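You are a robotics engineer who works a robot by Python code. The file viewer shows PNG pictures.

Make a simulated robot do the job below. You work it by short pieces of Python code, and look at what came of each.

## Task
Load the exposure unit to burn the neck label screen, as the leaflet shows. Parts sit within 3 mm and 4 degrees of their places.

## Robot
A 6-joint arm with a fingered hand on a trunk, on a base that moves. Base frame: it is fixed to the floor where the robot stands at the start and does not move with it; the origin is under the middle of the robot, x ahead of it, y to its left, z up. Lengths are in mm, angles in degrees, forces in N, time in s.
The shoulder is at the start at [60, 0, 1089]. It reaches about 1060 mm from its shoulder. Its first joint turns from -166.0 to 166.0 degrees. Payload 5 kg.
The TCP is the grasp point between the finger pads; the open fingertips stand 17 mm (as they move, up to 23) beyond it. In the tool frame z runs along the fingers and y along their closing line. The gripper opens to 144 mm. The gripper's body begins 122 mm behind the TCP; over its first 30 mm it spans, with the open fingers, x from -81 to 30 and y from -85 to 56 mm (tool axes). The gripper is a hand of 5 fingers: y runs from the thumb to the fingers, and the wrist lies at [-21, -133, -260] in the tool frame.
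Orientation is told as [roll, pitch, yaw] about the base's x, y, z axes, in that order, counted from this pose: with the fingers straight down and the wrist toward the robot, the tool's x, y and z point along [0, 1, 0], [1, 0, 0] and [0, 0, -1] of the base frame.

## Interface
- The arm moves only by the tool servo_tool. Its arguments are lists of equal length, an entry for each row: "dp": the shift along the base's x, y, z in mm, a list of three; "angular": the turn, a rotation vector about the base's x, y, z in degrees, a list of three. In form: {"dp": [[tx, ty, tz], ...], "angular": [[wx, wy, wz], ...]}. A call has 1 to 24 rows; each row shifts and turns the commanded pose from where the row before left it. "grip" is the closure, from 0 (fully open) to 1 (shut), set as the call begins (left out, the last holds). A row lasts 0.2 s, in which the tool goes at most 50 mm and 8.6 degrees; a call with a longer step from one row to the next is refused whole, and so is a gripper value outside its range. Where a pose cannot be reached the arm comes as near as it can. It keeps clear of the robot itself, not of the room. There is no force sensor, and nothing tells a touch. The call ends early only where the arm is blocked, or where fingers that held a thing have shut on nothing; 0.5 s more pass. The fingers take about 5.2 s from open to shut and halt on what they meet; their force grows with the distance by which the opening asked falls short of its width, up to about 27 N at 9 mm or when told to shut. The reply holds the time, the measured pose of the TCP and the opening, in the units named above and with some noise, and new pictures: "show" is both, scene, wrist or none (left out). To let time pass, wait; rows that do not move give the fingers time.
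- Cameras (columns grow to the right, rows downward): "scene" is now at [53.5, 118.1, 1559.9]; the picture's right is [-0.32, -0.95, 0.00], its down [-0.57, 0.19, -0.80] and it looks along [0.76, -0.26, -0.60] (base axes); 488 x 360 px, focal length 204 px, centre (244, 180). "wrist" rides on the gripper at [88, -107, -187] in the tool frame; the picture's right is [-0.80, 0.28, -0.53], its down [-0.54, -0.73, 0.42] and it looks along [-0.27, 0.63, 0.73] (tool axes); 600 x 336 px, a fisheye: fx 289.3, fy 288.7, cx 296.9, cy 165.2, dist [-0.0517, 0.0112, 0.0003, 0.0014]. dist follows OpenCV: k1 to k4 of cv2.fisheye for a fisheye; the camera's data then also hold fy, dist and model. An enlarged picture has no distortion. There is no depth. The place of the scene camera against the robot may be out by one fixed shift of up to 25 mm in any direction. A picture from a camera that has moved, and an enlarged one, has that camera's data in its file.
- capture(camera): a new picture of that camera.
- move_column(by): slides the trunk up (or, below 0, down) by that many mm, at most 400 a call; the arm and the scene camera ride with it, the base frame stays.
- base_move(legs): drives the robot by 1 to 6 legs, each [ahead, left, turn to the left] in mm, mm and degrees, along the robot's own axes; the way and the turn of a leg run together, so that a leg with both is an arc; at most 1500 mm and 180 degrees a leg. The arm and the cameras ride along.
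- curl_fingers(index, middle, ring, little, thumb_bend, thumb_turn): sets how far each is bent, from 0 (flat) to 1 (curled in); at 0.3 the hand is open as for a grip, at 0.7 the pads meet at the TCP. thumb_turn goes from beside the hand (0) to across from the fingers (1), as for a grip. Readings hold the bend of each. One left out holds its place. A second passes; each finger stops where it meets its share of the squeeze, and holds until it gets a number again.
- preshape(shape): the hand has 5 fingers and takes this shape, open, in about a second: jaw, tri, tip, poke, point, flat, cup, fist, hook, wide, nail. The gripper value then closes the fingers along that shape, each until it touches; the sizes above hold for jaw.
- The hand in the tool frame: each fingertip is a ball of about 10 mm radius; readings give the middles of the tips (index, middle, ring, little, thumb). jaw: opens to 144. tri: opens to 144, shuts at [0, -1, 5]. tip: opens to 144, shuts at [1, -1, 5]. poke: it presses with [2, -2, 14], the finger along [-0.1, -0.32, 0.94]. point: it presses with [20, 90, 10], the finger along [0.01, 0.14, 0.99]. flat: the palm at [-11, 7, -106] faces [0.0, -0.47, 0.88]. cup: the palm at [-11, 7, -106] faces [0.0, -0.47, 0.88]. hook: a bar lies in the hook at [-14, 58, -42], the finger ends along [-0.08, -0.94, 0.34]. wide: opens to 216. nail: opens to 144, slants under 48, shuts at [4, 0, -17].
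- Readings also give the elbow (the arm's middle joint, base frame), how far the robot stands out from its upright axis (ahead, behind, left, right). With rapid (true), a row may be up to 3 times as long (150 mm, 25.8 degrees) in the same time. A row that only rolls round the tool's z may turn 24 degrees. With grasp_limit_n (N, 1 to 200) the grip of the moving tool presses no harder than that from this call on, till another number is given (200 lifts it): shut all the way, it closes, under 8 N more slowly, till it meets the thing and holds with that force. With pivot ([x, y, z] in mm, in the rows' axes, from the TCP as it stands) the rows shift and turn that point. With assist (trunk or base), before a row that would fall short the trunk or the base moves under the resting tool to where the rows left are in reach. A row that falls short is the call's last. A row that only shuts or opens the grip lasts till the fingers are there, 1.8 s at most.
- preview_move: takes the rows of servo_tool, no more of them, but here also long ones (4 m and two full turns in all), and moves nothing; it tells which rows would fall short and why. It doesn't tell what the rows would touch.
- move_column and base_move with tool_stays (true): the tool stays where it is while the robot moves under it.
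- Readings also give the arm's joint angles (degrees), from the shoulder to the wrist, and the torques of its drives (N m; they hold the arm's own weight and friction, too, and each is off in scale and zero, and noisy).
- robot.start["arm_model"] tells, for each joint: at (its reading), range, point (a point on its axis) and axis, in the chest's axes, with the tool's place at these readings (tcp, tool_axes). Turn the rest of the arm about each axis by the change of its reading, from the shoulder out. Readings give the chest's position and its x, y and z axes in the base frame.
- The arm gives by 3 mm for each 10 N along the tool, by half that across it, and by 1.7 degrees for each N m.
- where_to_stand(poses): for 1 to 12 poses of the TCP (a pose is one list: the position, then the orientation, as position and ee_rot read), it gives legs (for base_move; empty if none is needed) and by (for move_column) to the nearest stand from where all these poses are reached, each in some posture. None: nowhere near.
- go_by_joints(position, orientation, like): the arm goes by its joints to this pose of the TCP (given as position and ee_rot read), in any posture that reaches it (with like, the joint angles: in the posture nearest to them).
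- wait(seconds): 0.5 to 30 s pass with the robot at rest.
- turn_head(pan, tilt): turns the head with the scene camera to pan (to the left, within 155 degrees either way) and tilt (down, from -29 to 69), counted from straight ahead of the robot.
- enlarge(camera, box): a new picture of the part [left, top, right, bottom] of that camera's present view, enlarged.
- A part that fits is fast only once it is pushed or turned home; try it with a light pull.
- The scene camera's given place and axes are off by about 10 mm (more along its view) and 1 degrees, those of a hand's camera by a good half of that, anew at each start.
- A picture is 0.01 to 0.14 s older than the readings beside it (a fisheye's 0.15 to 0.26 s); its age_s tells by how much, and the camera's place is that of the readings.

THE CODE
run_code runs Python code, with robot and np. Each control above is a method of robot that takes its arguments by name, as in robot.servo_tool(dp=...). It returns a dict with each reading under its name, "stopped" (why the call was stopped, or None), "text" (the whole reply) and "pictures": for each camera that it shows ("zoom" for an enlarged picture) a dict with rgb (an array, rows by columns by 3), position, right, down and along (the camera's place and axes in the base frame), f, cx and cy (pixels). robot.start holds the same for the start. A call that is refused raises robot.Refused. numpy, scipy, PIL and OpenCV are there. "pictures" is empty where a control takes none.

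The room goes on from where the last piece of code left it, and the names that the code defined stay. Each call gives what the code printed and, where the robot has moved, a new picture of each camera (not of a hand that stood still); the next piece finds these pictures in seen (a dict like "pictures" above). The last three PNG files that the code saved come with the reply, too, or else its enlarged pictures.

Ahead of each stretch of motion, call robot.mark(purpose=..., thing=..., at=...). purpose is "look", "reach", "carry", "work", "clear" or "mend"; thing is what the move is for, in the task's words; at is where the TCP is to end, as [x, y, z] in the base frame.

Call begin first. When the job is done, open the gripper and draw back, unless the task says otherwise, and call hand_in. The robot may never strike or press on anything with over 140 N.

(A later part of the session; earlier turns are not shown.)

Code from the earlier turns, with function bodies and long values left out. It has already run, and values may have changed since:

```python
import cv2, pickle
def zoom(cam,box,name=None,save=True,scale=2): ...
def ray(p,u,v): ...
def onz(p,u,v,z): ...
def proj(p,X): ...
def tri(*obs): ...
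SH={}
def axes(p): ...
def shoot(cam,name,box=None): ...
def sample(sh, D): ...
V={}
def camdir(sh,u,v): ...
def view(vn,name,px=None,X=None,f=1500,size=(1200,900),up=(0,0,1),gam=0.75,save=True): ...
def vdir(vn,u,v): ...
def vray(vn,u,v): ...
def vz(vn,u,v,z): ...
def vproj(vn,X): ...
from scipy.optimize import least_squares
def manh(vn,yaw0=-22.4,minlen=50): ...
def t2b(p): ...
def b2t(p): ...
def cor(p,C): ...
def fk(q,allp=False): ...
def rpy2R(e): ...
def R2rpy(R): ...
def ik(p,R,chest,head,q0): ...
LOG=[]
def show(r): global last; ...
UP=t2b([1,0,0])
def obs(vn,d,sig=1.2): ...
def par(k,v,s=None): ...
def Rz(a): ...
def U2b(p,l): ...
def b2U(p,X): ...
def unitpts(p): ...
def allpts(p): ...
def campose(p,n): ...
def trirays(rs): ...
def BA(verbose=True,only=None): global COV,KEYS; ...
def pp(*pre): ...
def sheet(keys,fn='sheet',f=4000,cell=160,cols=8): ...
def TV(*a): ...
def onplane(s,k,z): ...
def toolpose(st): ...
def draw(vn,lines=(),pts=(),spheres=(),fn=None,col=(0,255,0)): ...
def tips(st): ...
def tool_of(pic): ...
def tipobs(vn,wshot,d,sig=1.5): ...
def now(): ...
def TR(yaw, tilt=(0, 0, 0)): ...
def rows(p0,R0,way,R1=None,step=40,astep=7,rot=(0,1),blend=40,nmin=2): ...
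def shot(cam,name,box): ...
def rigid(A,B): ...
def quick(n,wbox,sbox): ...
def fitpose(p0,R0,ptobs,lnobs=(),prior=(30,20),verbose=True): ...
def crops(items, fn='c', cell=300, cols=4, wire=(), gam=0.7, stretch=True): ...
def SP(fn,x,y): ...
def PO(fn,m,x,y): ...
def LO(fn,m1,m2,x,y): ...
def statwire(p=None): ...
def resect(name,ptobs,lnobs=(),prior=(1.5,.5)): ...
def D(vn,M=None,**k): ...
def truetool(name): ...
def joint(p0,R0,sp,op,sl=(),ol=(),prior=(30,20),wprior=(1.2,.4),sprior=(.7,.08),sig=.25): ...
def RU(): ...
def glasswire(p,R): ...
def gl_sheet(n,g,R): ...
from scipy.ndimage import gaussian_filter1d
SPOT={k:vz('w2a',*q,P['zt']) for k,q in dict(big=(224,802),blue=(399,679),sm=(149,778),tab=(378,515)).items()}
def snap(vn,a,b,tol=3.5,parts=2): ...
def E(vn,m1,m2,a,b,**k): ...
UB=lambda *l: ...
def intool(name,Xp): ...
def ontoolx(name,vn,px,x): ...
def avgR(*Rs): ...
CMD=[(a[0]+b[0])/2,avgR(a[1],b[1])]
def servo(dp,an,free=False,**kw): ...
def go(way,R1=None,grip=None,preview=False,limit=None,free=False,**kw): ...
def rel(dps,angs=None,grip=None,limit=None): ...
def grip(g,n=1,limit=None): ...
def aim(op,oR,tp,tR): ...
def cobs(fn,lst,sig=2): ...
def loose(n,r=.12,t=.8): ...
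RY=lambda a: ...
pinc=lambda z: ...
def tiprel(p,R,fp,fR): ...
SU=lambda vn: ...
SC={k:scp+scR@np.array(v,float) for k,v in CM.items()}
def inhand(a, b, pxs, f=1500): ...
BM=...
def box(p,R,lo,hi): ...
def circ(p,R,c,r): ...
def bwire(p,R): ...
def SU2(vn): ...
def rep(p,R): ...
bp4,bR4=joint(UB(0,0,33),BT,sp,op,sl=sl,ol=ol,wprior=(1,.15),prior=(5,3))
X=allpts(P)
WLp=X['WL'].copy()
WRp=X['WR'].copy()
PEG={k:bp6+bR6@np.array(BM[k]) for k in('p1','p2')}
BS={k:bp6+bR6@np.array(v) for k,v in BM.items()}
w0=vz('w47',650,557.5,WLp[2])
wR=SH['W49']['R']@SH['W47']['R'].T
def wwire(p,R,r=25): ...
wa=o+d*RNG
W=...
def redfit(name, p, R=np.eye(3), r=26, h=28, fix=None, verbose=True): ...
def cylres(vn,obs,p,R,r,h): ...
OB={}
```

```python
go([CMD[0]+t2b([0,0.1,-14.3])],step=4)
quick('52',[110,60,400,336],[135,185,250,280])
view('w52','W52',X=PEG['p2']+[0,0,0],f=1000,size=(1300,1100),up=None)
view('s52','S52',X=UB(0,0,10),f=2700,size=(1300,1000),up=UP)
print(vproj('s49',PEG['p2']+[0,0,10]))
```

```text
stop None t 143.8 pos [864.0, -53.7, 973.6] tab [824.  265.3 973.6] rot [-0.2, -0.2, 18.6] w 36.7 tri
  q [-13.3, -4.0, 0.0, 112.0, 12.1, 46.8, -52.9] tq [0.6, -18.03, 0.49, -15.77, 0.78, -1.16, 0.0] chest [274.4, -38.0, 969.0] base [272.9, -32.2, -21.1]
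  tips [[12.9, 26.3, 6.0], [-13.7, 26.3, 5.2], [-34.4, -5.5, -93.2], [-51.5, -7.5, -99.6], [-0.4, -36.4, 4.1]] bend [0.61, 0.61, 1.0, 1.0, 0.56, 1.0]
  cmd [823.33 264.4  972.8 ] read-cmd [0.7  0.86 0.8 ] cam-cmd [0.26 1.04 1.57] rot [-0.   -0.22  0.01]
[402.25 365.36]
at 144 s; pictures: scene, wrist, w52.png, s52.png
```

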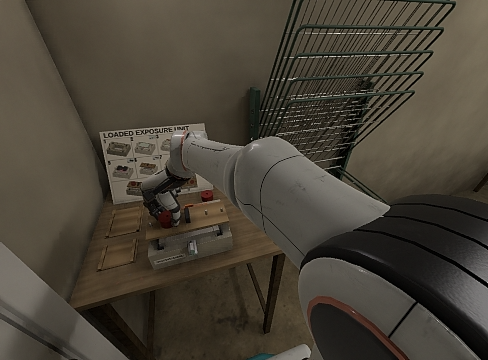

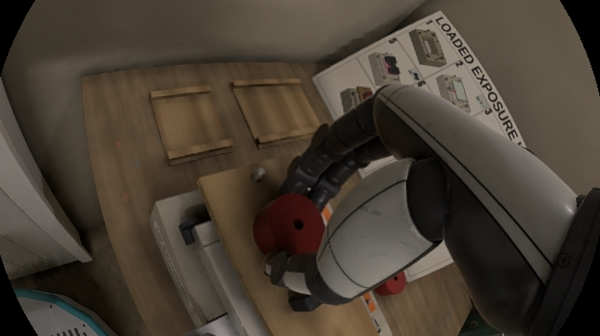

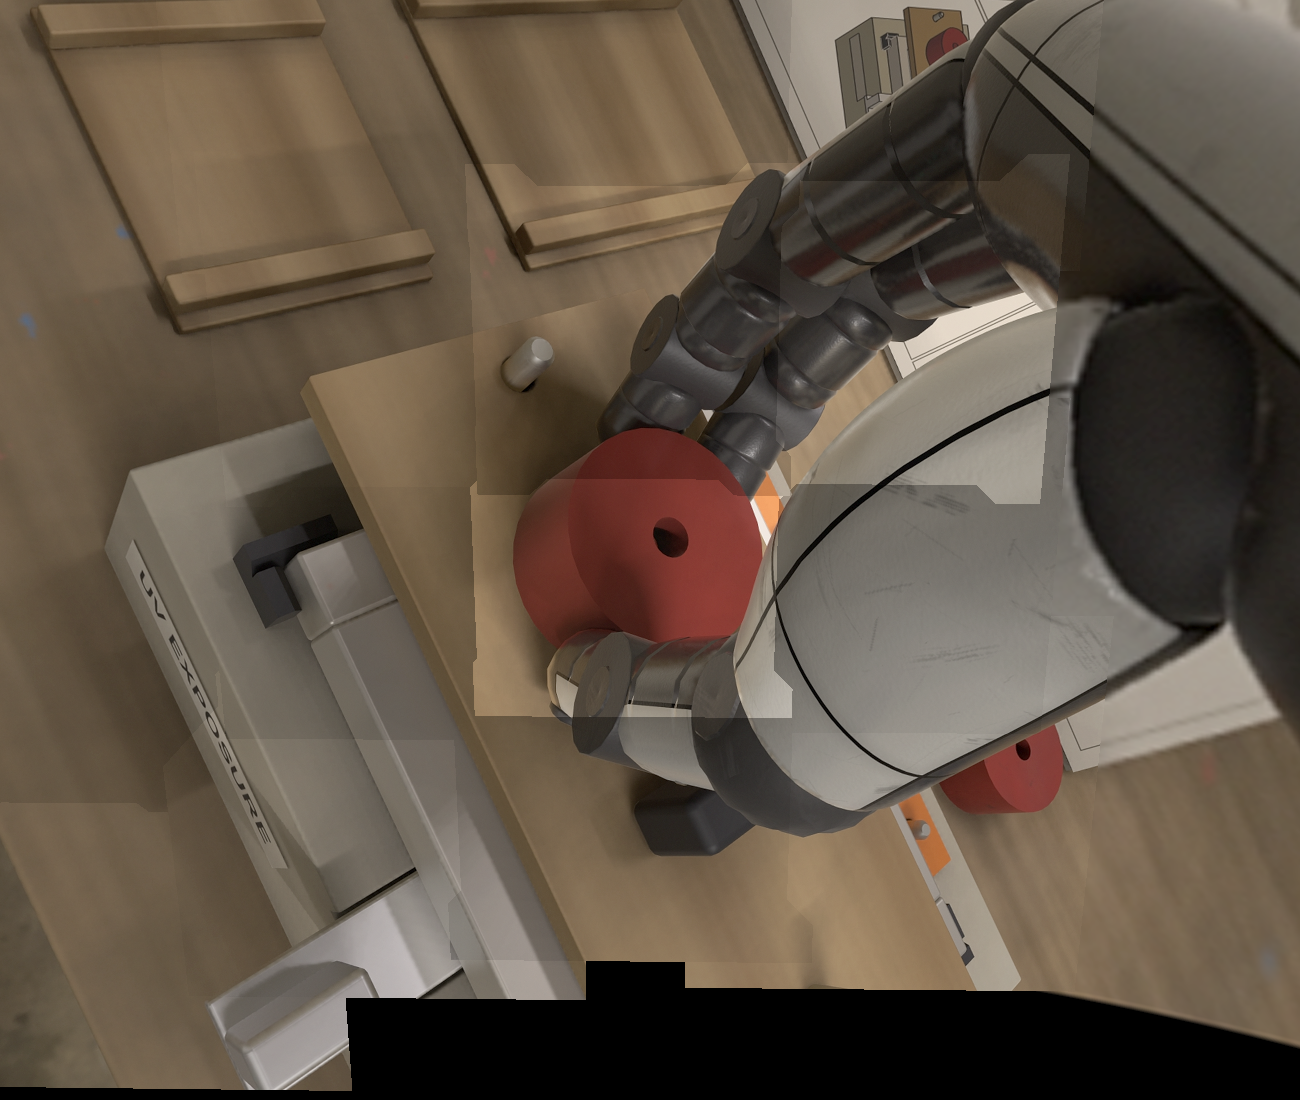

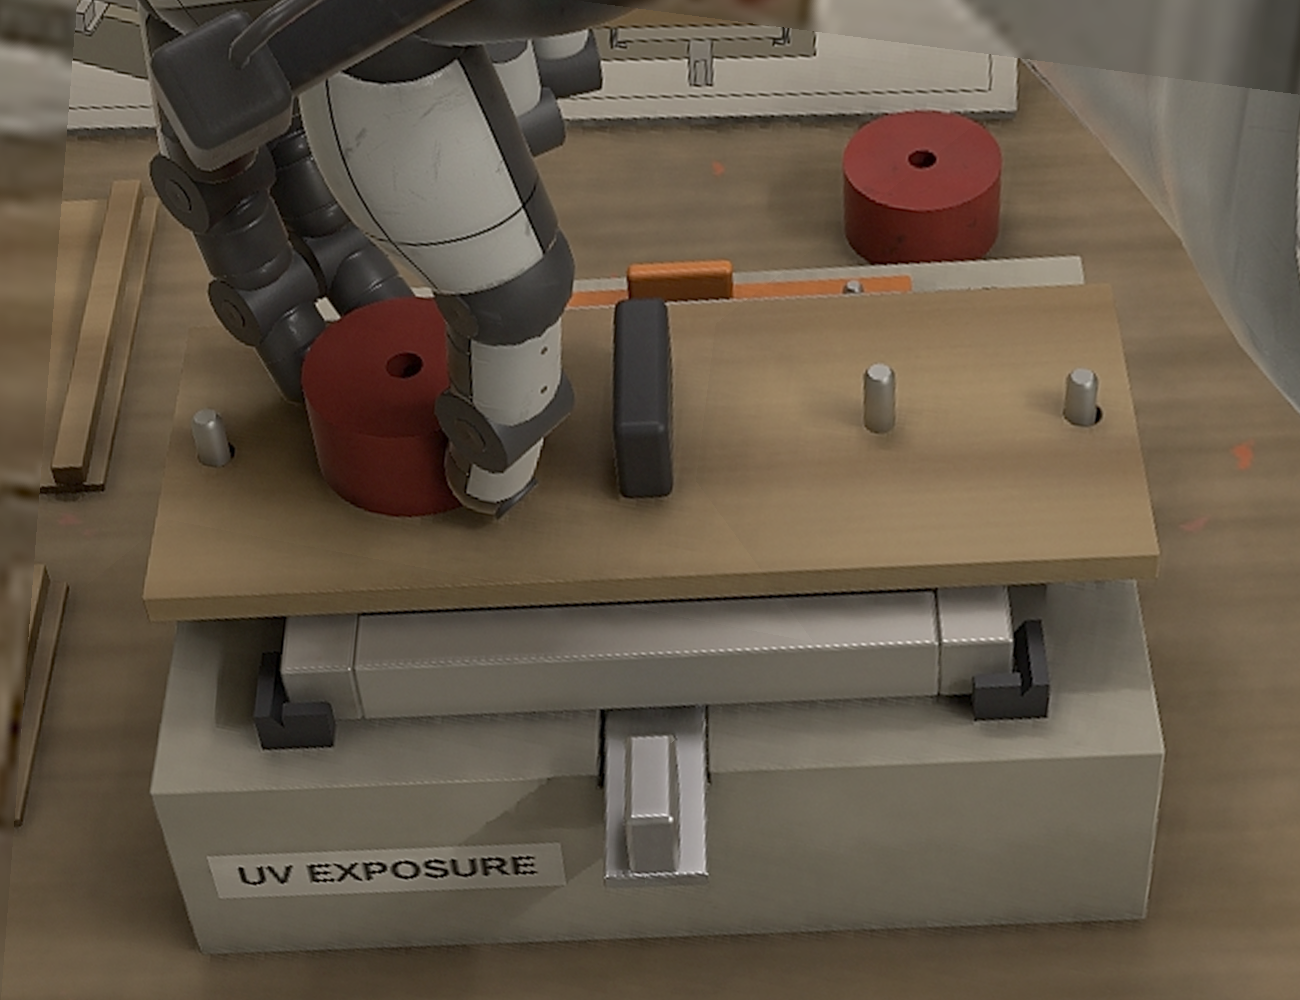

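```python
a,b,c=X['lfR'],X['lfL'],SPOT['lfc'];n=np.cross(b-a,c-a);n/=np.linalg.norm(n);n*=np.sign(n[2]);print(b2t(a),b2t(b),b2t(c),b2t(n),np.degrees(np.arcsin(n[2])))
H={'mid tip':((-12.6,41,5.5),11),'mid DIP':((-14,53,-14),12),'mid PIP':((-15,64,-40),13),'MCPm':((-16,48,-105),14),'littleMCP':((-68,44,-115),15),'corner':((-82,58,-90),0),'litPIP':((-62,30,-70),14)}
for yaw in (30,40,45,50,60):
    p=WRp+[0,0,-6.5];R=TR(yaw);print(yaw,{k:round((p+R@np.array(v)-a)@n-r) for k,(v,r) in H.items()},'thumb',b2t(p+R@[0,-70,-45]).round(),'cam',b2t(p+R@[88,-107,-187]).round())
```

```text
[1075.41   82.14  853.58] [1095.86  502.26  853.57] [1122.88   88.88  934.05] [-0.86  0.04  0.51] 30.33531090787698
30 {'mid tip': 6, 'mid DIP': 6, 'mid PIP': 9, 'MCPm': 52, 'littleMCP': 35, 'corner': 21, 'litPIP': 26} thumb [962.  84. 915.] cam [ 886.  141. 1057.]
40 {'mid tip': 9, 'mid DIP': 9, 'mid PIP': 14, 'MCPm': 55, 'littleMCP': 31, 'corner': 16, 'litPIP': 22} thumb [969.  74. 915.] cam [ 884.  117. 1057.]
45 {'mid tip': 10, 'mid DIP': 11, 'mid PIP': 16, 'MCPm': 57, 'littleMCP': 30, 'corner': 15, 'litPIP': 20} thumb [973.  69. 915.] cam [ 884.  105. 1057.]
50 {'mid tip': 12, 'mid DIP': 14, 'mid PIP': 19, 'MCPm': 59, 'littleMCP': 29, 'corner': 15, 'litPIP': 19} thumb [977.  65. 915.] cam [ 886.   93. 1057.]
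60 {'mid tip': 16, 'mid DIP': 19, 'mid PIP': 26, 'MCPm': 64, 'littleMCP': 29, 'corner': 15, 'litPIP': 18} thumb [987.  58. 915.] cam [ 893.   70. 1057.]
at 144 s; pictures: none, as the robot has not moved
```

```python
robot.mark(purpose='clear',thing='weight',at=(CMD[0]+[0,0,50]).tolist())
grip(1-65/144)
if LOG[-1]['width']>56:
    WRp=X['WR']+t2b([-.3,-.1,0])
    robot.mark(purpose='reach',thing='weight',at=(WRp+[0,0,-6.5]).tolist())
    off=TR(50)@np.array([0,1.0,0])+t2b([-.8,0,0])
    go([CMD[0]+[0,0,56],WRp+off+t2b([-10,8,130]),WRp+off+[0,0,32]],TR(50),step=28,blend=30,rot=(.2,.75))
    quick('53',[60,60,400,336],[135,180,250,280])
    view('w53','W53',X=WRp,f=1000,size=(1300,1100),up=None)
    view('s53','S53',X=UB(0,0,10),f=2700,size=(1300,1000),up=UP);
```

```text
stop None t 145.5 pos [862.9, -54.9, 973.8] tab [823.4 263.7 973.8] rot [-0.1, 0.0, 18.6] w 65.1 tri
  q [-13.3, -3.9, 0.0, 112.1, 12.0, 46.8, -52.9] tq [0.49, -18.14, 0.53, -16.93, 1.01, -1.13, 0.05] chest [274.4, -38.1, 969.0] base [272.9, -32.2, -21.1]
  tips [[13.0, 42.5, 4.6], [-11.6, 42.4, 6.4], [-34.9, -10.8, -79.5], [-52.8, -11.5, -89.6], [-0.4, -44.5, 4.5]] bend [0.52, 0.52, 0.95, 0.97, 0.52, 1.0]
  cmd [823.33 264.4  972.8 ] read-cmd [ 0.11 -0.66  1.  ] cam-cmd [1.05 0.32 0.69] rot [-0.05 -0.11  0.07]
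stop None t 149.4 pos [997.3, -264.4, 906.2] tab [1025.   117.7  906.2] rot [-0.2, -0.1, 28.8] w 65.1 tri
  q [5.9, 32.2, 0.0, 74.2, 18.6, 66.1, -89.9] tq [0.74, -31.72, 0.59, -15.75, 2.01, -0.03, 0.02] chest [274.9, -39.4, 968.8] base [272.9, -32.2, -21.1]
  tips [[13.0, 42.5, 4.6], [-11.6, 42.4, 6.4], [-34.9, -10.8, -79.5], [-50.5, -11.9, -88.2], [-0.4, -44.5, 4.5]] bend [0.52, 0.52, 0.95, 0.96, 0.52, 1.0]
  cmd [1021.9   119.21  908.84] read-cmd [ 3.11 -1.49 -2.64] cam-cmd [ 1.83  0.06 -1.44] rot [-0.09 -0.18  0.2 ]
at 149 s; pictures: scene, wrist, w53.png, s53.png
```

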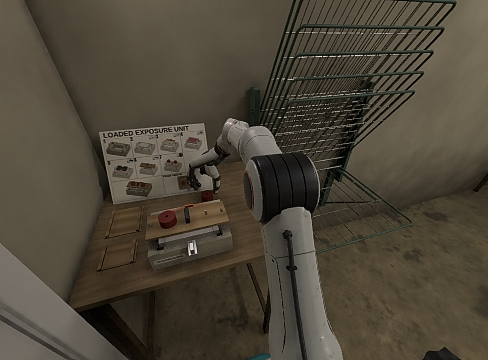

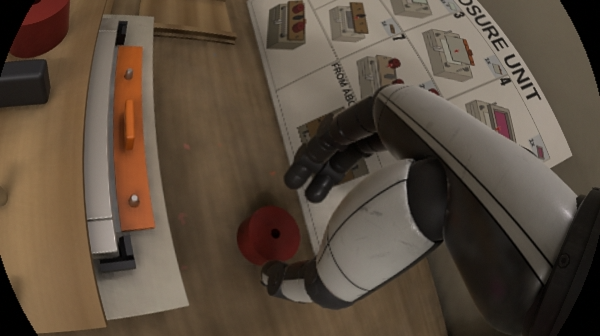

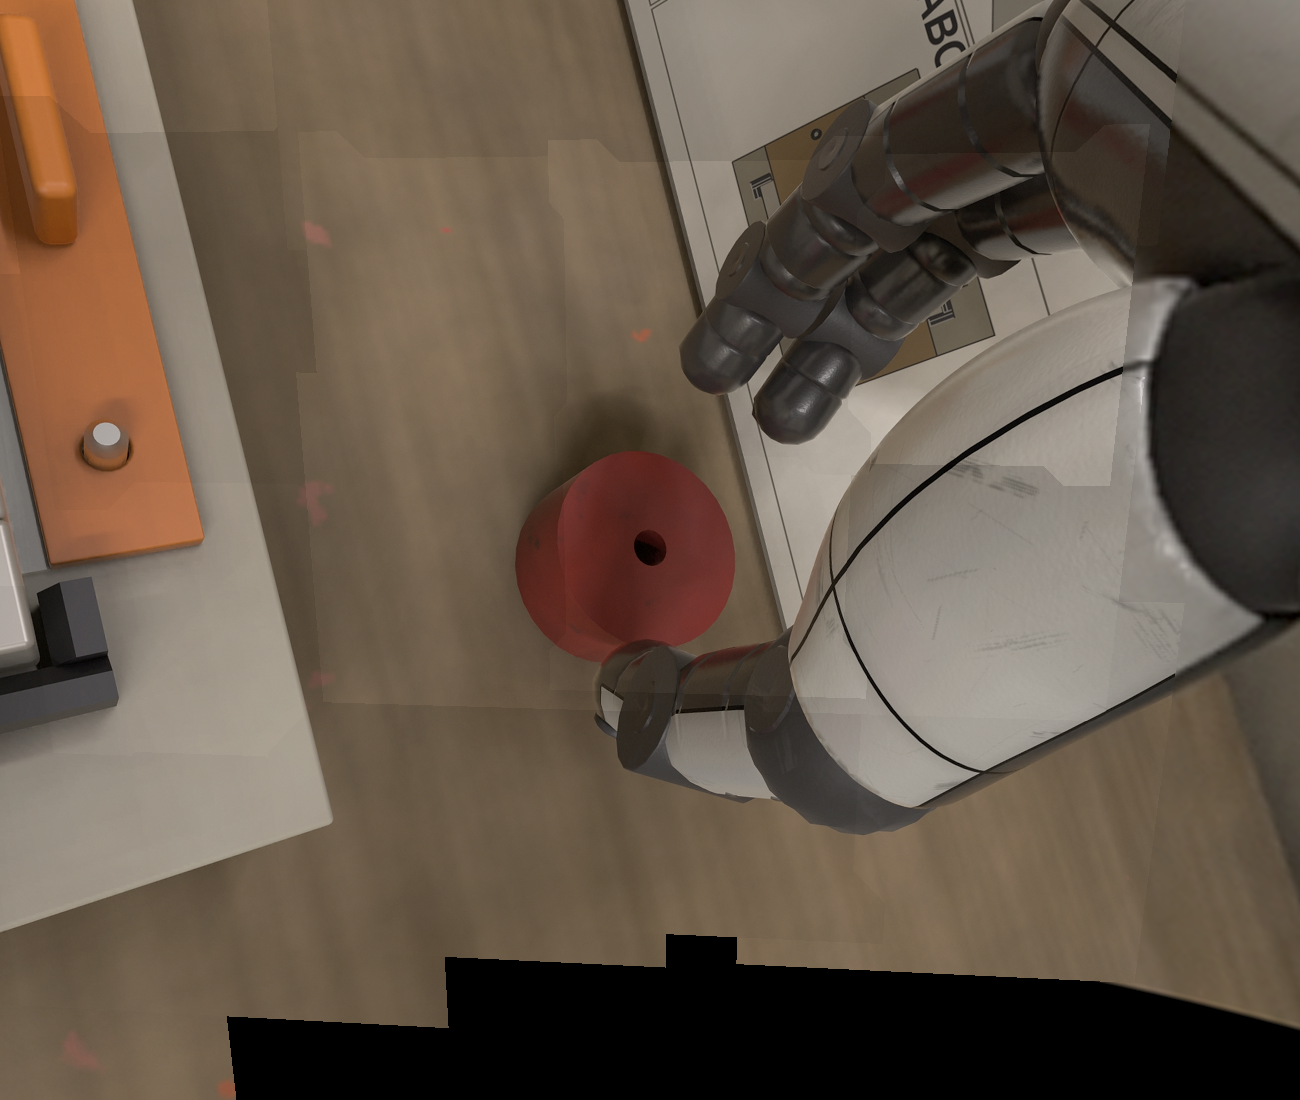

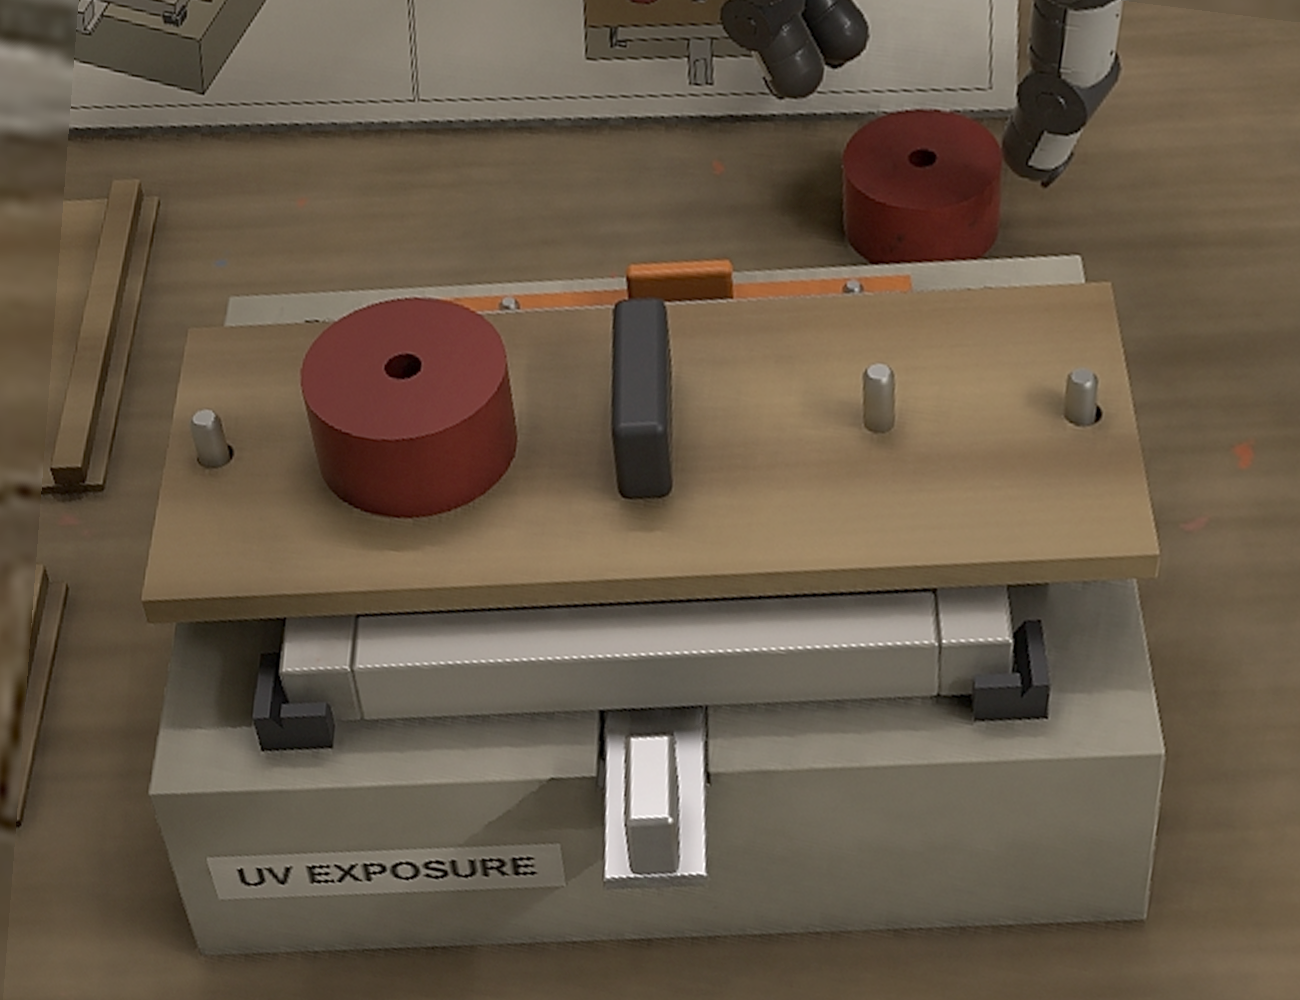

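```python
resect('W53',D('w53',uBR=(333,823),pinR=(106.5,433.5))+[('w53',WRp,(650,547.5))],E('w53','uBL','uBR',(135,20),(325,790))+E('w53','uFR','uBR',(10,929),(320,828)),prior=(1.5,.15))
vn,ob=redfit('W53',WRp);s=least_squares(lambda x:np.r_[cylres(vn,ob,WRp+t2b([x[0],x[1],0]),np.eye(3),x[2],x[3])/.1,(x[3]-28)/1],[0,0,26,28],loss='soft_l1');print(s.x)
tp,tR=truetool('W53');e=b2t(tp-WRp);print('tool-weight',e,'true-cmd',b2t(tp-CMD[0]));print(tiprel(tp,tR,WRp,tR))
if np.hypot(*e[:2])<4 and 29<e[2]<35:
    want=WRp+TR(50)@np.array([0,1.5,0]);p=CMD[0]+want-tp;p[2]=871.2
    r=go([p],step=14)
    dz=(r['position'][2]+LOG[-1]['cam'][0][2])/2-CMD[0][2]
    if dz<3: grip(1.0,1,limit=200)
    quick('54',[110,60,400,336],[135,180,250,280])
    view('w54','W54',X=WRp,f=1000,size=(1300,1100),up=None)
    view('s54','S54',X=UB(0,0,10),f=2700,size=(1300,1000),up=UP);
```

```text
W53 shift [-1.08 -0.49  1.41 -0.03  0.01 -0.06] res [0.1 0.1 0.1] [-0.   0.1 -0.1 -0. ]
[ 0.01 -0.05 26.02 27.89]
tool-weight [ 0.59  0.1  31.94] true-cmd [ 0.75 -0.66 -0.06]
[[  12.5   42.9  -27.3]
 [ -12.1   42.8  -25.5]
 [ -35.4  -10.4 -111.4]
 [ -51.   -11.5 -120.1]
 [  -0.9  -44.1  -27.4]]
stop None t 151.1 pos [996.8, -259.8, 871.2] tab [1022.9  121.8  871.2] rot [-0.2, -0.1, 28.8] w 65.1 tri
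  q [5.8, 33.5, 0.0, 77.4, 21.9, 61.6, -91.8] tq [1.29, -31.09, 0.43, -15.94, 1.86, 0.22, 0.03] chest [274.9, -39.3, 968.8] base [272.9, -32.2, -21.1]
  tips [[13.0, 42.5, 4.6], [-11.6, 42.4, 6.4], [-34.9, -10.8, -79.5], [-50.5, -11.9, -88.2], [-0.4, -44.5, 4.5]] bend [0.52, 0.52, 0.95, 0.96, 0.52, 1.0]
  cmd [1022.28  120.26  871.2 ] read-cmd [0.59 1.56 0.  ] cam-cmd [ 0.03 -0.84 -0.95] rot [-0.1  -0.15  0.13]
stop None t 153.0 pos [995.2, -260.3, 869.8] tab [1021.6  120.8  869.8] rot [-0.2, -0.1, 28.8] w 37.7 tri
  q [5.9, 33.5, 0.0, 77.5, 22.1, 61.6, -92.0] tq [0.06, -32.4, 0.39, -16.5, 1.84, 0.08, 0.04] chest [274.9, -39.3, 968.7] base [272.9, -32.2, -21.1]
  tips [[13.1, 26.9, 5.9], [-13.3, 27.8, 6.0], [-34.8, -9.7, -84.6], [-51.8, -9.6, -93.4], [-0.4, -34.0, 4.3]] bend [0.6, 0.6, 0.98, 0.99, 0.58, 1.0]
  cmd [1022.28  120.26  871.2 ] read-cmd [-0.72  0.51 -1.4 ] cam-cmd [-0.22 -0.53 -0.97] rot [-0.08 -0.23  0.1 ]
at 153 s; pictures: scene, wrist, w54.png, s54.png
```

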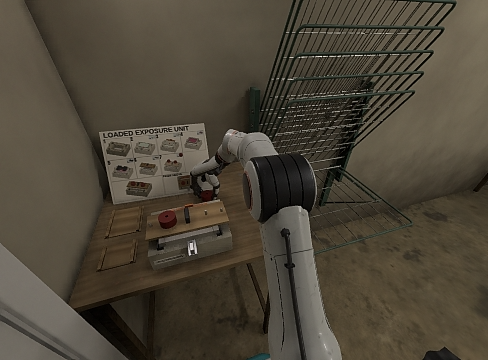

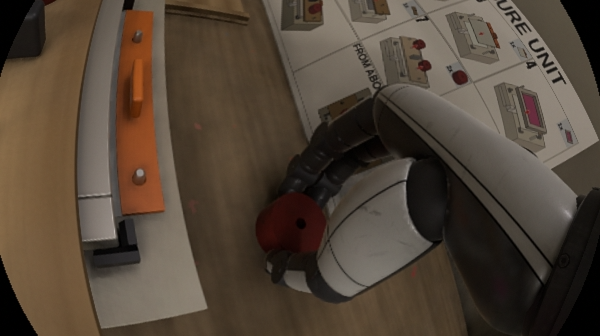

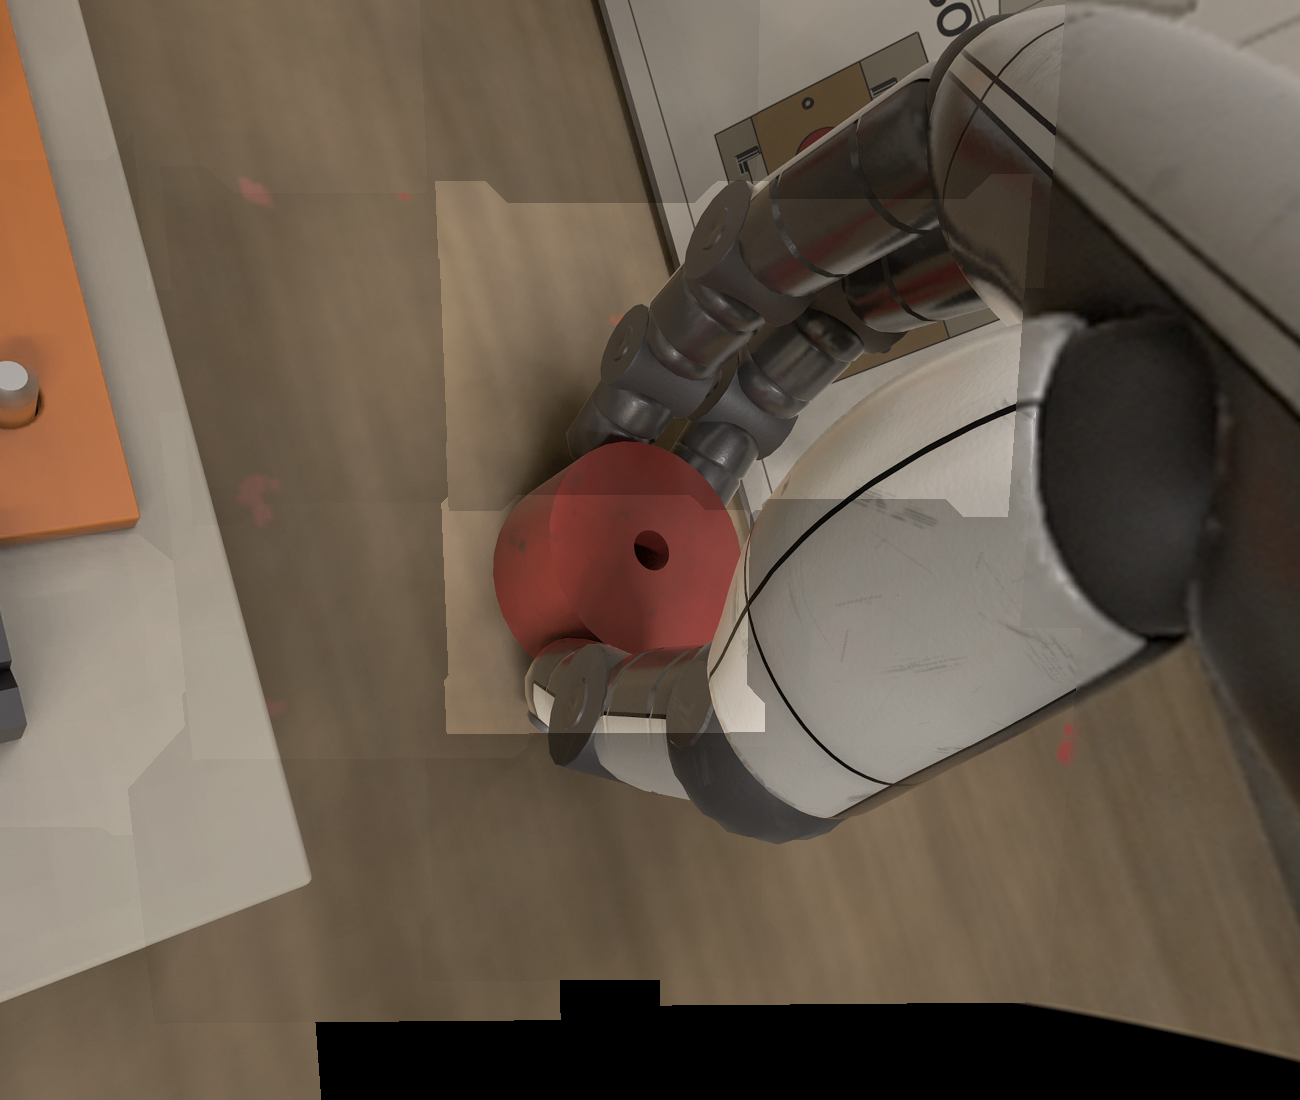

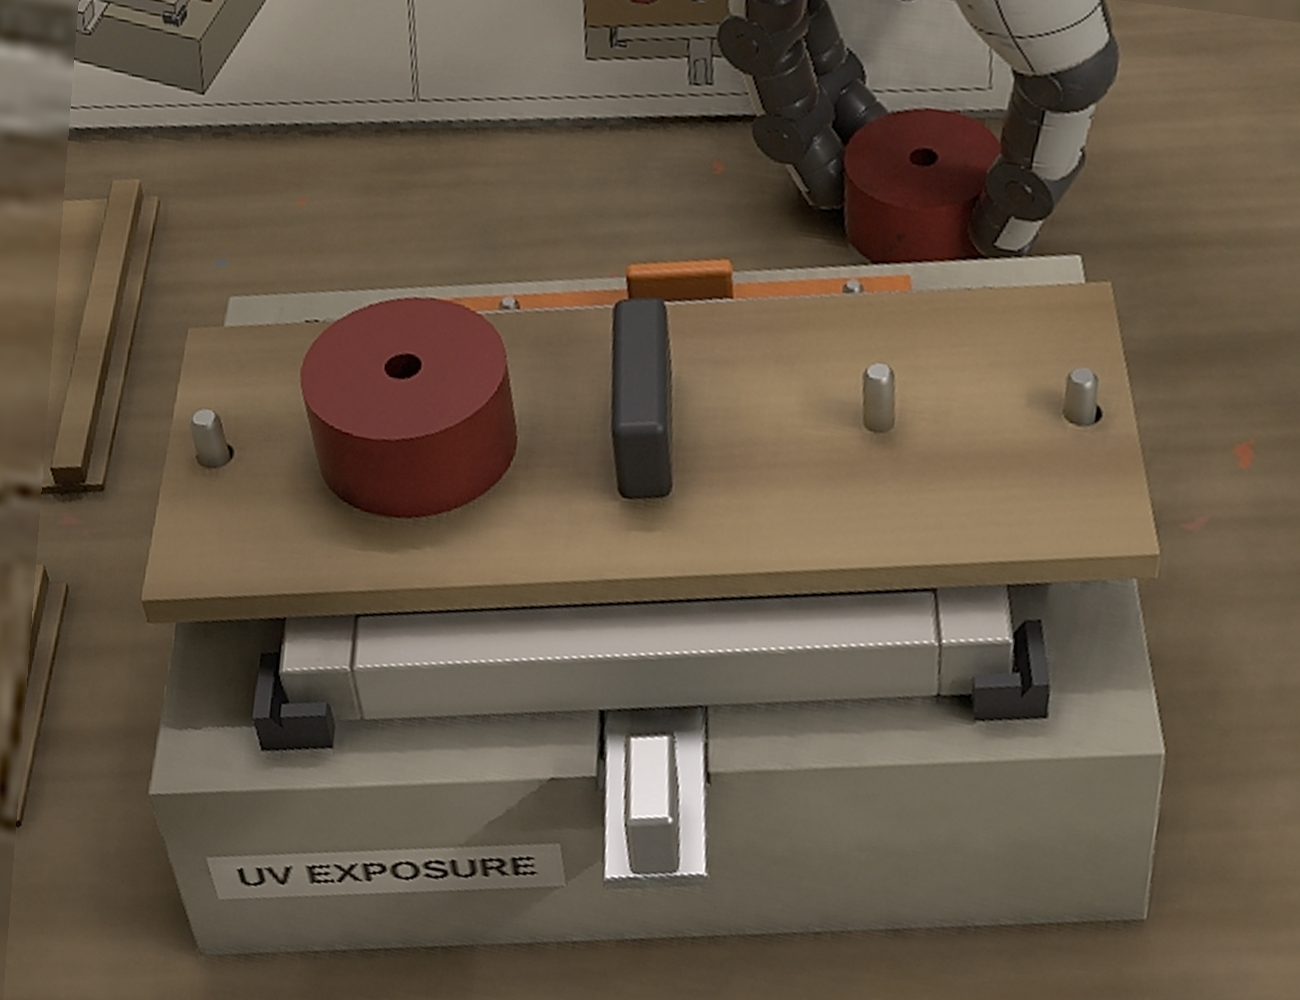

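```python
def intool(vn,px,rg):
    o,d=vray(vn,*px);tp,tR=truetool(V[vn]['shot']);return (o+d*rg-tp)@tR
o,d=vray('w54',651.5,550);w0=o+d*226
vn,ob=redfit('W54',w0);s=least_squares(lambda x:np.r_[cylres(vn,ob,w0+t2b([x[0],x[1],0]),np.eye(3),x[2],x[3])/.1,(x[3]-28)/.2],[0,0,26,28],loss='soft_l1');print(len(ob),s.x)
RNG2=float(np.clip(226*26/s.x[2],225.5,229))
o1=intool('w52',(671,537),226);o2=intool('w54',(651.5,550),RNG2);print(RNG2,o1,o2)
bias=PEG['p2']+[0,0,10]-(t2b([823.33,264.4,974.2])+TR(40)@o1);print('bias',b2t(bias))
RT=TR(35);pT=PEG['p1']+[0,0,28+4.5]-RT@o2-bias;print(b2t(pT))
robot.mark(purpose='carry',thing='weight',at=(pT-[0,0,22.5]).tolist())
a=CMD[0]+t2b([-12,0,0]);a[2]=1016;b=pT.copy();b[2]=1018
go([a,b,pT],RT,step=26,blend=70,rot=(.3,.85))
quick('55',[110,60,400,336],[135,185,250,280])
view('w55','W55',X=PEG['p1']+[0,0,20],f=900,size=(1300,1100),up=None)
view('s55','S55',X=UB(0,0,10),f=2700,size=(1300,1000),up=UP);
```

```text
47 [ 0.39  0.48 25.5  29.79]
229.0 [-0.08 -1.56 -5.22] [-2.49  0.77 -3.98]
bias [-0.11  0.44  1.14]
[820.42 144.93 997.68]
stop None t 156.7 pos [815.7, -164.9, 997.0] tab [819.6 144.1 997. ] rot [-0.5, 0.2, 13.6] w 37.4 tri
  q [2.1, -8.4, 0.0, 113.1, 13.7, 55.8, -66.0] tq [0.42, -18.59, 0.45, -18.55, 1.91, -1.01, 0.01] chest [273.6, -38.2, 968.2] base [272.9, -32.2, -21.1]
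  tips [[12.3, 27.4, 5.5], [-13.3, 27.8, 6.0], [-34.9, -6.1, -93.4], [-51.4, -7.5, -100.1], [-0.4, -34.0, 4.3]] bend [0.6, 0.6, 1.0, 1.0, 0.58, 1.0]
  cmd [820.42 144.93 997.68] read-cmd [-0.79 -0.83 -0.68] cam-cmd [-0.23 -1.9  -1.  ] rot [-0.51 -0.12  0.03]
at 157 s; pictures: scene, wrist, w55.png, s55.png
```

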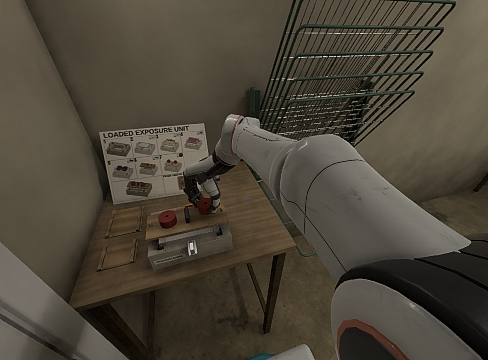

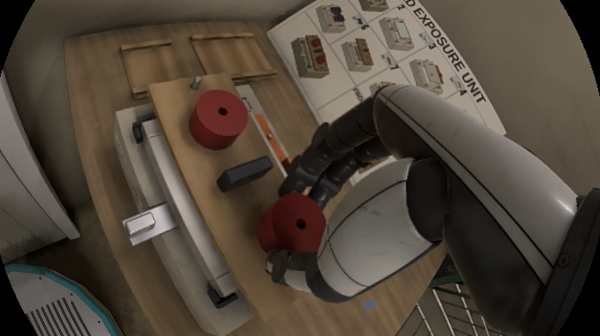

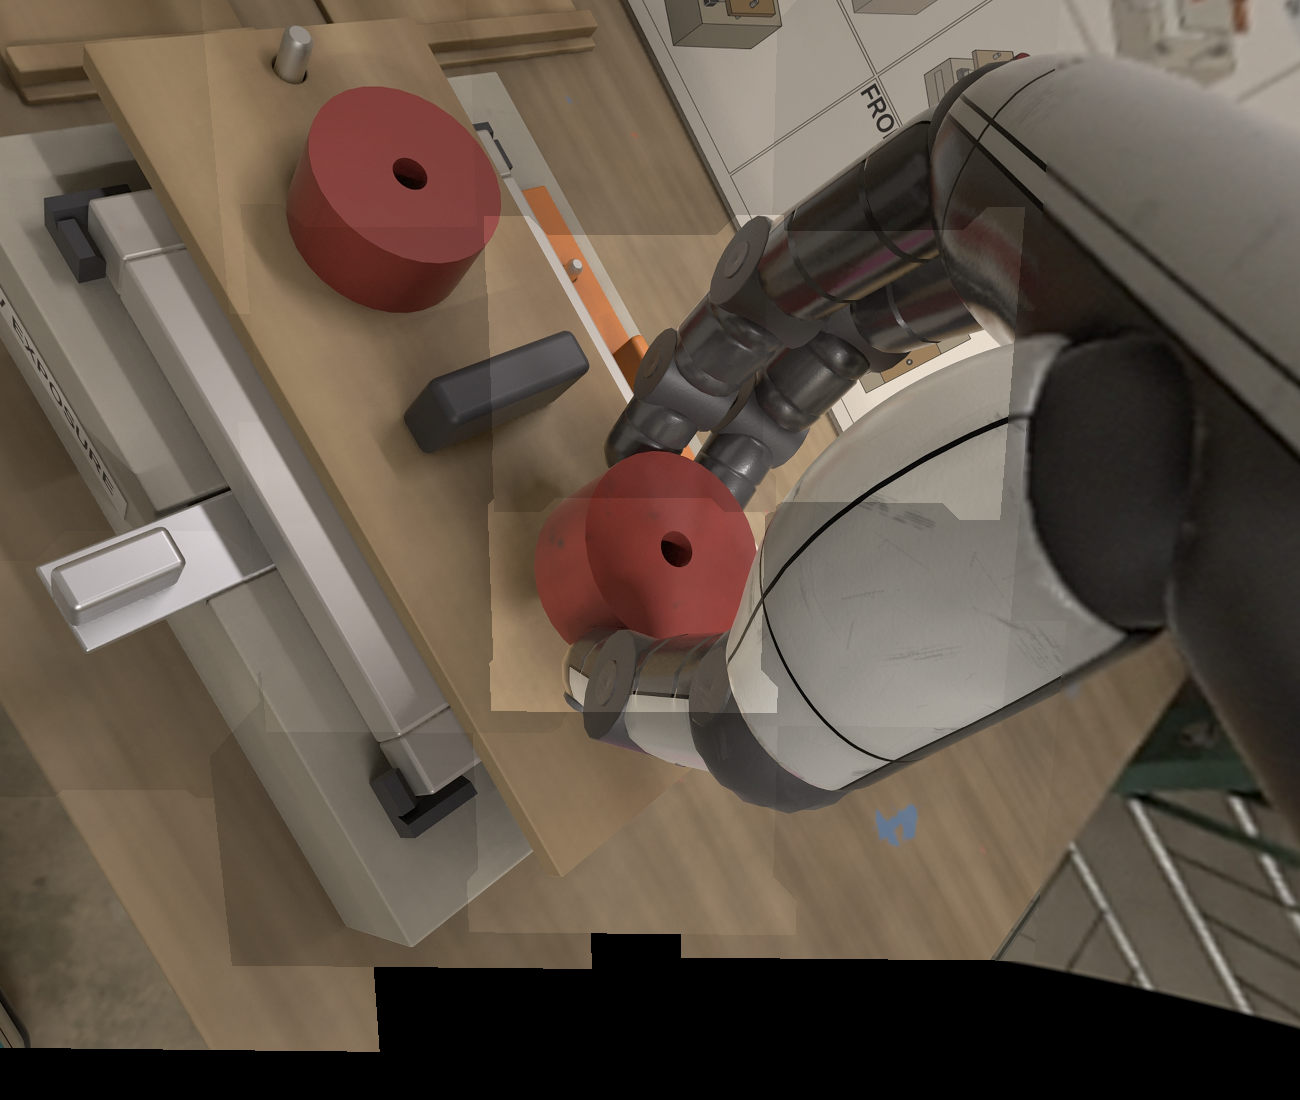

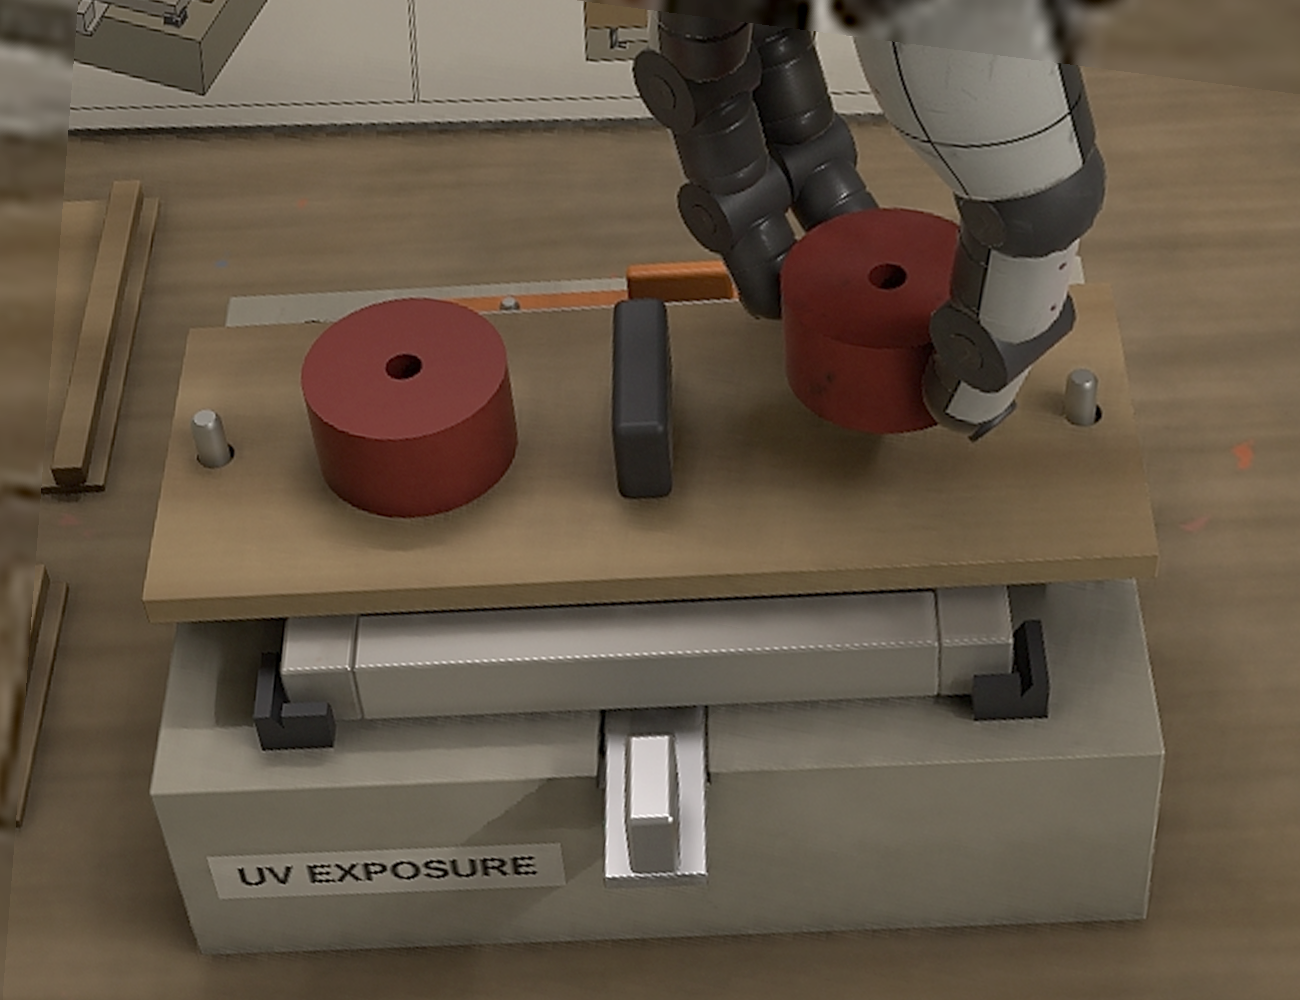

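```python
resect('W55',D('w55',uFR=(413,947),uFRb=(347,926),uBL=(496,72),dowL=(299,34),pinL=(577.5,264))+D('w55',SC,cFL=(90,202),cFR=(432,796))+D('w55',BS,BL=(85,45),BR=(410,17),FL=(561,877)),E('w55','uFR','uBR',(422,940),(525,858))+E('w55',BS['FL'],BS['FR'],(572,869),(680,782))+E('w55',BS['FR'],BS['BR'],(505,185),(625,396))+E('w55','uFL','uBL',(10,137),(105,125)),prior=(1.5,.15))
resect('S55',D('s55',uFL=(151,795),uFR=(1165,753),uFLb=(203,954),uFRb=(1145,917),uBL=(230,297),dowL=(205.5,417),dowR=(1082,376.5))+D('s55',BS,BL=(143,600),FL=(1159,555)),prior=(.7,.08))
resect('W54',D('w54',uBR=(312,881),pinR=(12,376)),E('w54','uBL','uBR',(83,20),(304,850))+E('w54','uFR','uBR',(10,999),(300,887)),prior=(1.5,.1))
w0=vz('w54',651.5,550,WRp[2]);print('rng on table',np.linalg.norm(w0-SH['W54']['o']),b2t(w0-WRp))
o,d=vray('w55',676.5,549)
for rg in (226,227.5):
    w0=o+d*rg;vn,ob=redfit('W55',w0);s=least_squares(lambda x:np.r_[cylres(vn,ob,w0+t2b([x[0],x[1],0]),np.eye(3),x[2],27.9)/.1,x[:2]/.05],[0,0,26],loss='cauchy');print(rg,len(ob),s.x,rg*26/s.x[2],b2t(w0-PEG['p1']),'scene',b2t(vz('s55',887.5,276,w0[2])-PEG['p1']))
print('left',b2t(vz('w55',410,173.5,PEG['p2'][2]+9.7)-PEG['p2']),b2t(vz('s55',403.5,366,PEG['p2'][2]+9.7)-PEG['p2']),'peg px',vproj('s55',PEG['p1']))
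wa=o+d*227
crops([('W55',wa-[0,0,14],1900,''),('S55',wa-[0,0,14],5500,'')],cell=620,cols=2,wire=wwire(wa,np.eye(3),26))
```

```text
W55 shift [ 0.16  1.11  1.5  -0.02 -0.02 -0.16] res [0.6 0.4 0.3 0.4 0.3 0.2 0.4 0.4 1.1 0.2] [ 0.  -0.  -0.2 -0.2  0.1  0.1  0.1  0.1]
S55 shift [-0.4  -0.01  0.77  0.02  0.07 -0.01] res [0.2 0.1 0.3 0.4 0.1 0.3 0.2 0.4 0.3] []
W54 shift [-0.57 -0.69  0.89 -0.01 -0.    0.03] res [0.2 0.2] [ 0.  -0.  -0.1 -0. ]
rng on table 226.82822487789488 [ 0.51 -0.62  0.  ]
226 38 [-0.11 -0.02 25.96] 226.31125643290764 [-1.73 -1.85 34.36] scene [-2.59 -2.03 34.36]
227.5 36 [-0.16 -0.03 26.18] 225.90737809988184 [-0.82 -1.94 33.17] scene [-1.25 -2.12 33.17]
left [ 0.13 -0.2   9.7 ] [ 0.16 -0.3   9.7 ] peg px [879.02 371.83]
at 157 s; pictures: _t.png, c.png
```

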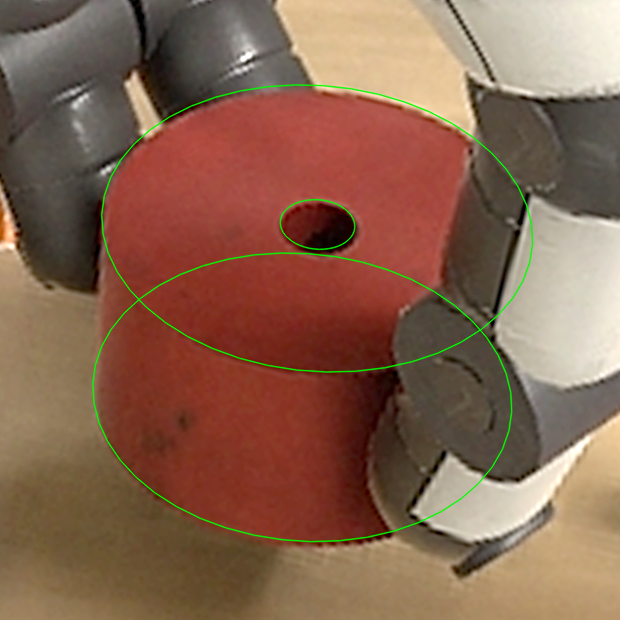

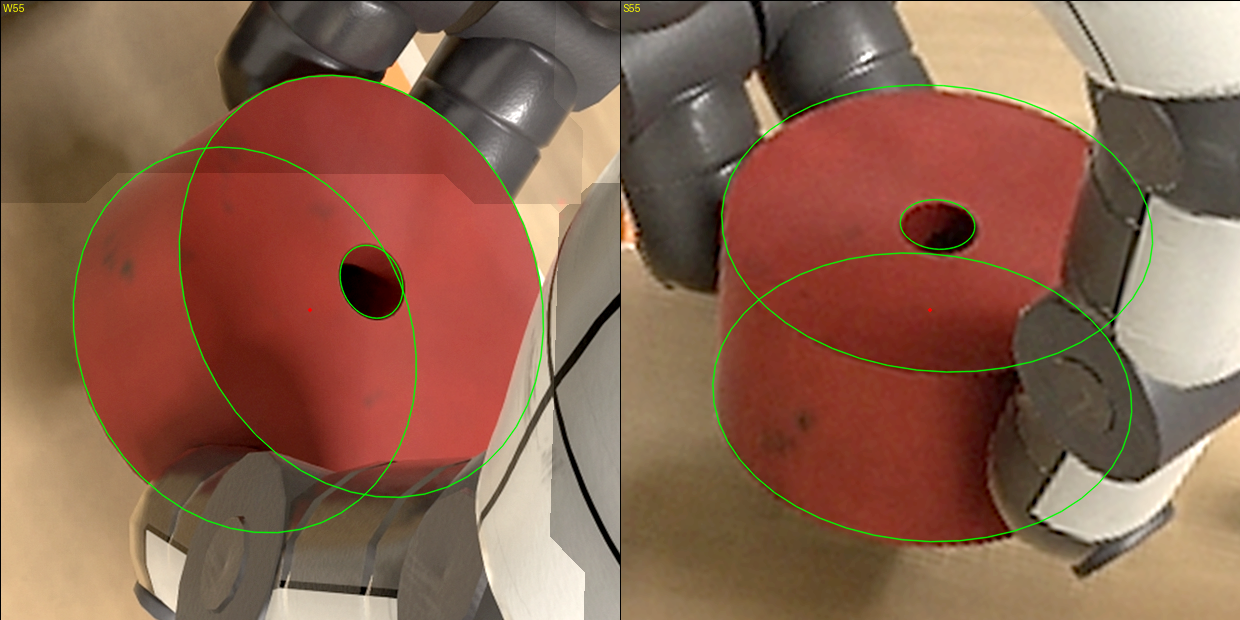

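```python
go([CMD[0]+t2b([1.3,1.9,-4.4])],step=3)
quick('56',[110,60,400,336],[135,185,250,280])
view('w56','W56',X=PEG['p1']+[0,0,20],f=900,size=(1300,1100),up=None)
view('s56','S56',X=UB(0,0,10),f=2700,size=(1300,1000),up=UP)
print(vproj('s55',PEG['p1']+t2b([-.6,-.15,29.5])))
```

```text
stop None t 157.4 pos [818.9, -164.0, 991.7] tab [822.3 146.1 991.7] rot [-0.5, 0.2, 13.7] w 37.4 tri
  q [1.8, -7.9, 0.0, 113.3, 14.0, 55.0, -65.8] tq [0.28, -18.08, 0.4, -18.52, 1.73, -0.95, 0.13] chest [273.6, -38.2, 968.2] base [272.9, -32.2, -21.1]
  tips [[12.3, 27.4, 5.5], [-13.3, 27.8, 6.0], [-34.9, -6.1, -93.4], [-51.4, -7.5, -100.1], [-0.4, -34.0, 4.3]] bend [0.6, 0.6, 1.0, 1.0, 0.58, 1.0]
  cmd [821.72 146.83 993.28] read-cmd [ 0.56 -0.73 -1.58] cam-cmd [ 1.48 -1.52 -2.12] rot [-0.54 -0.09  0.03]
[879.32 285.92]
at 157 s; pictures: scene, wrist, w56.png, s56.png
```

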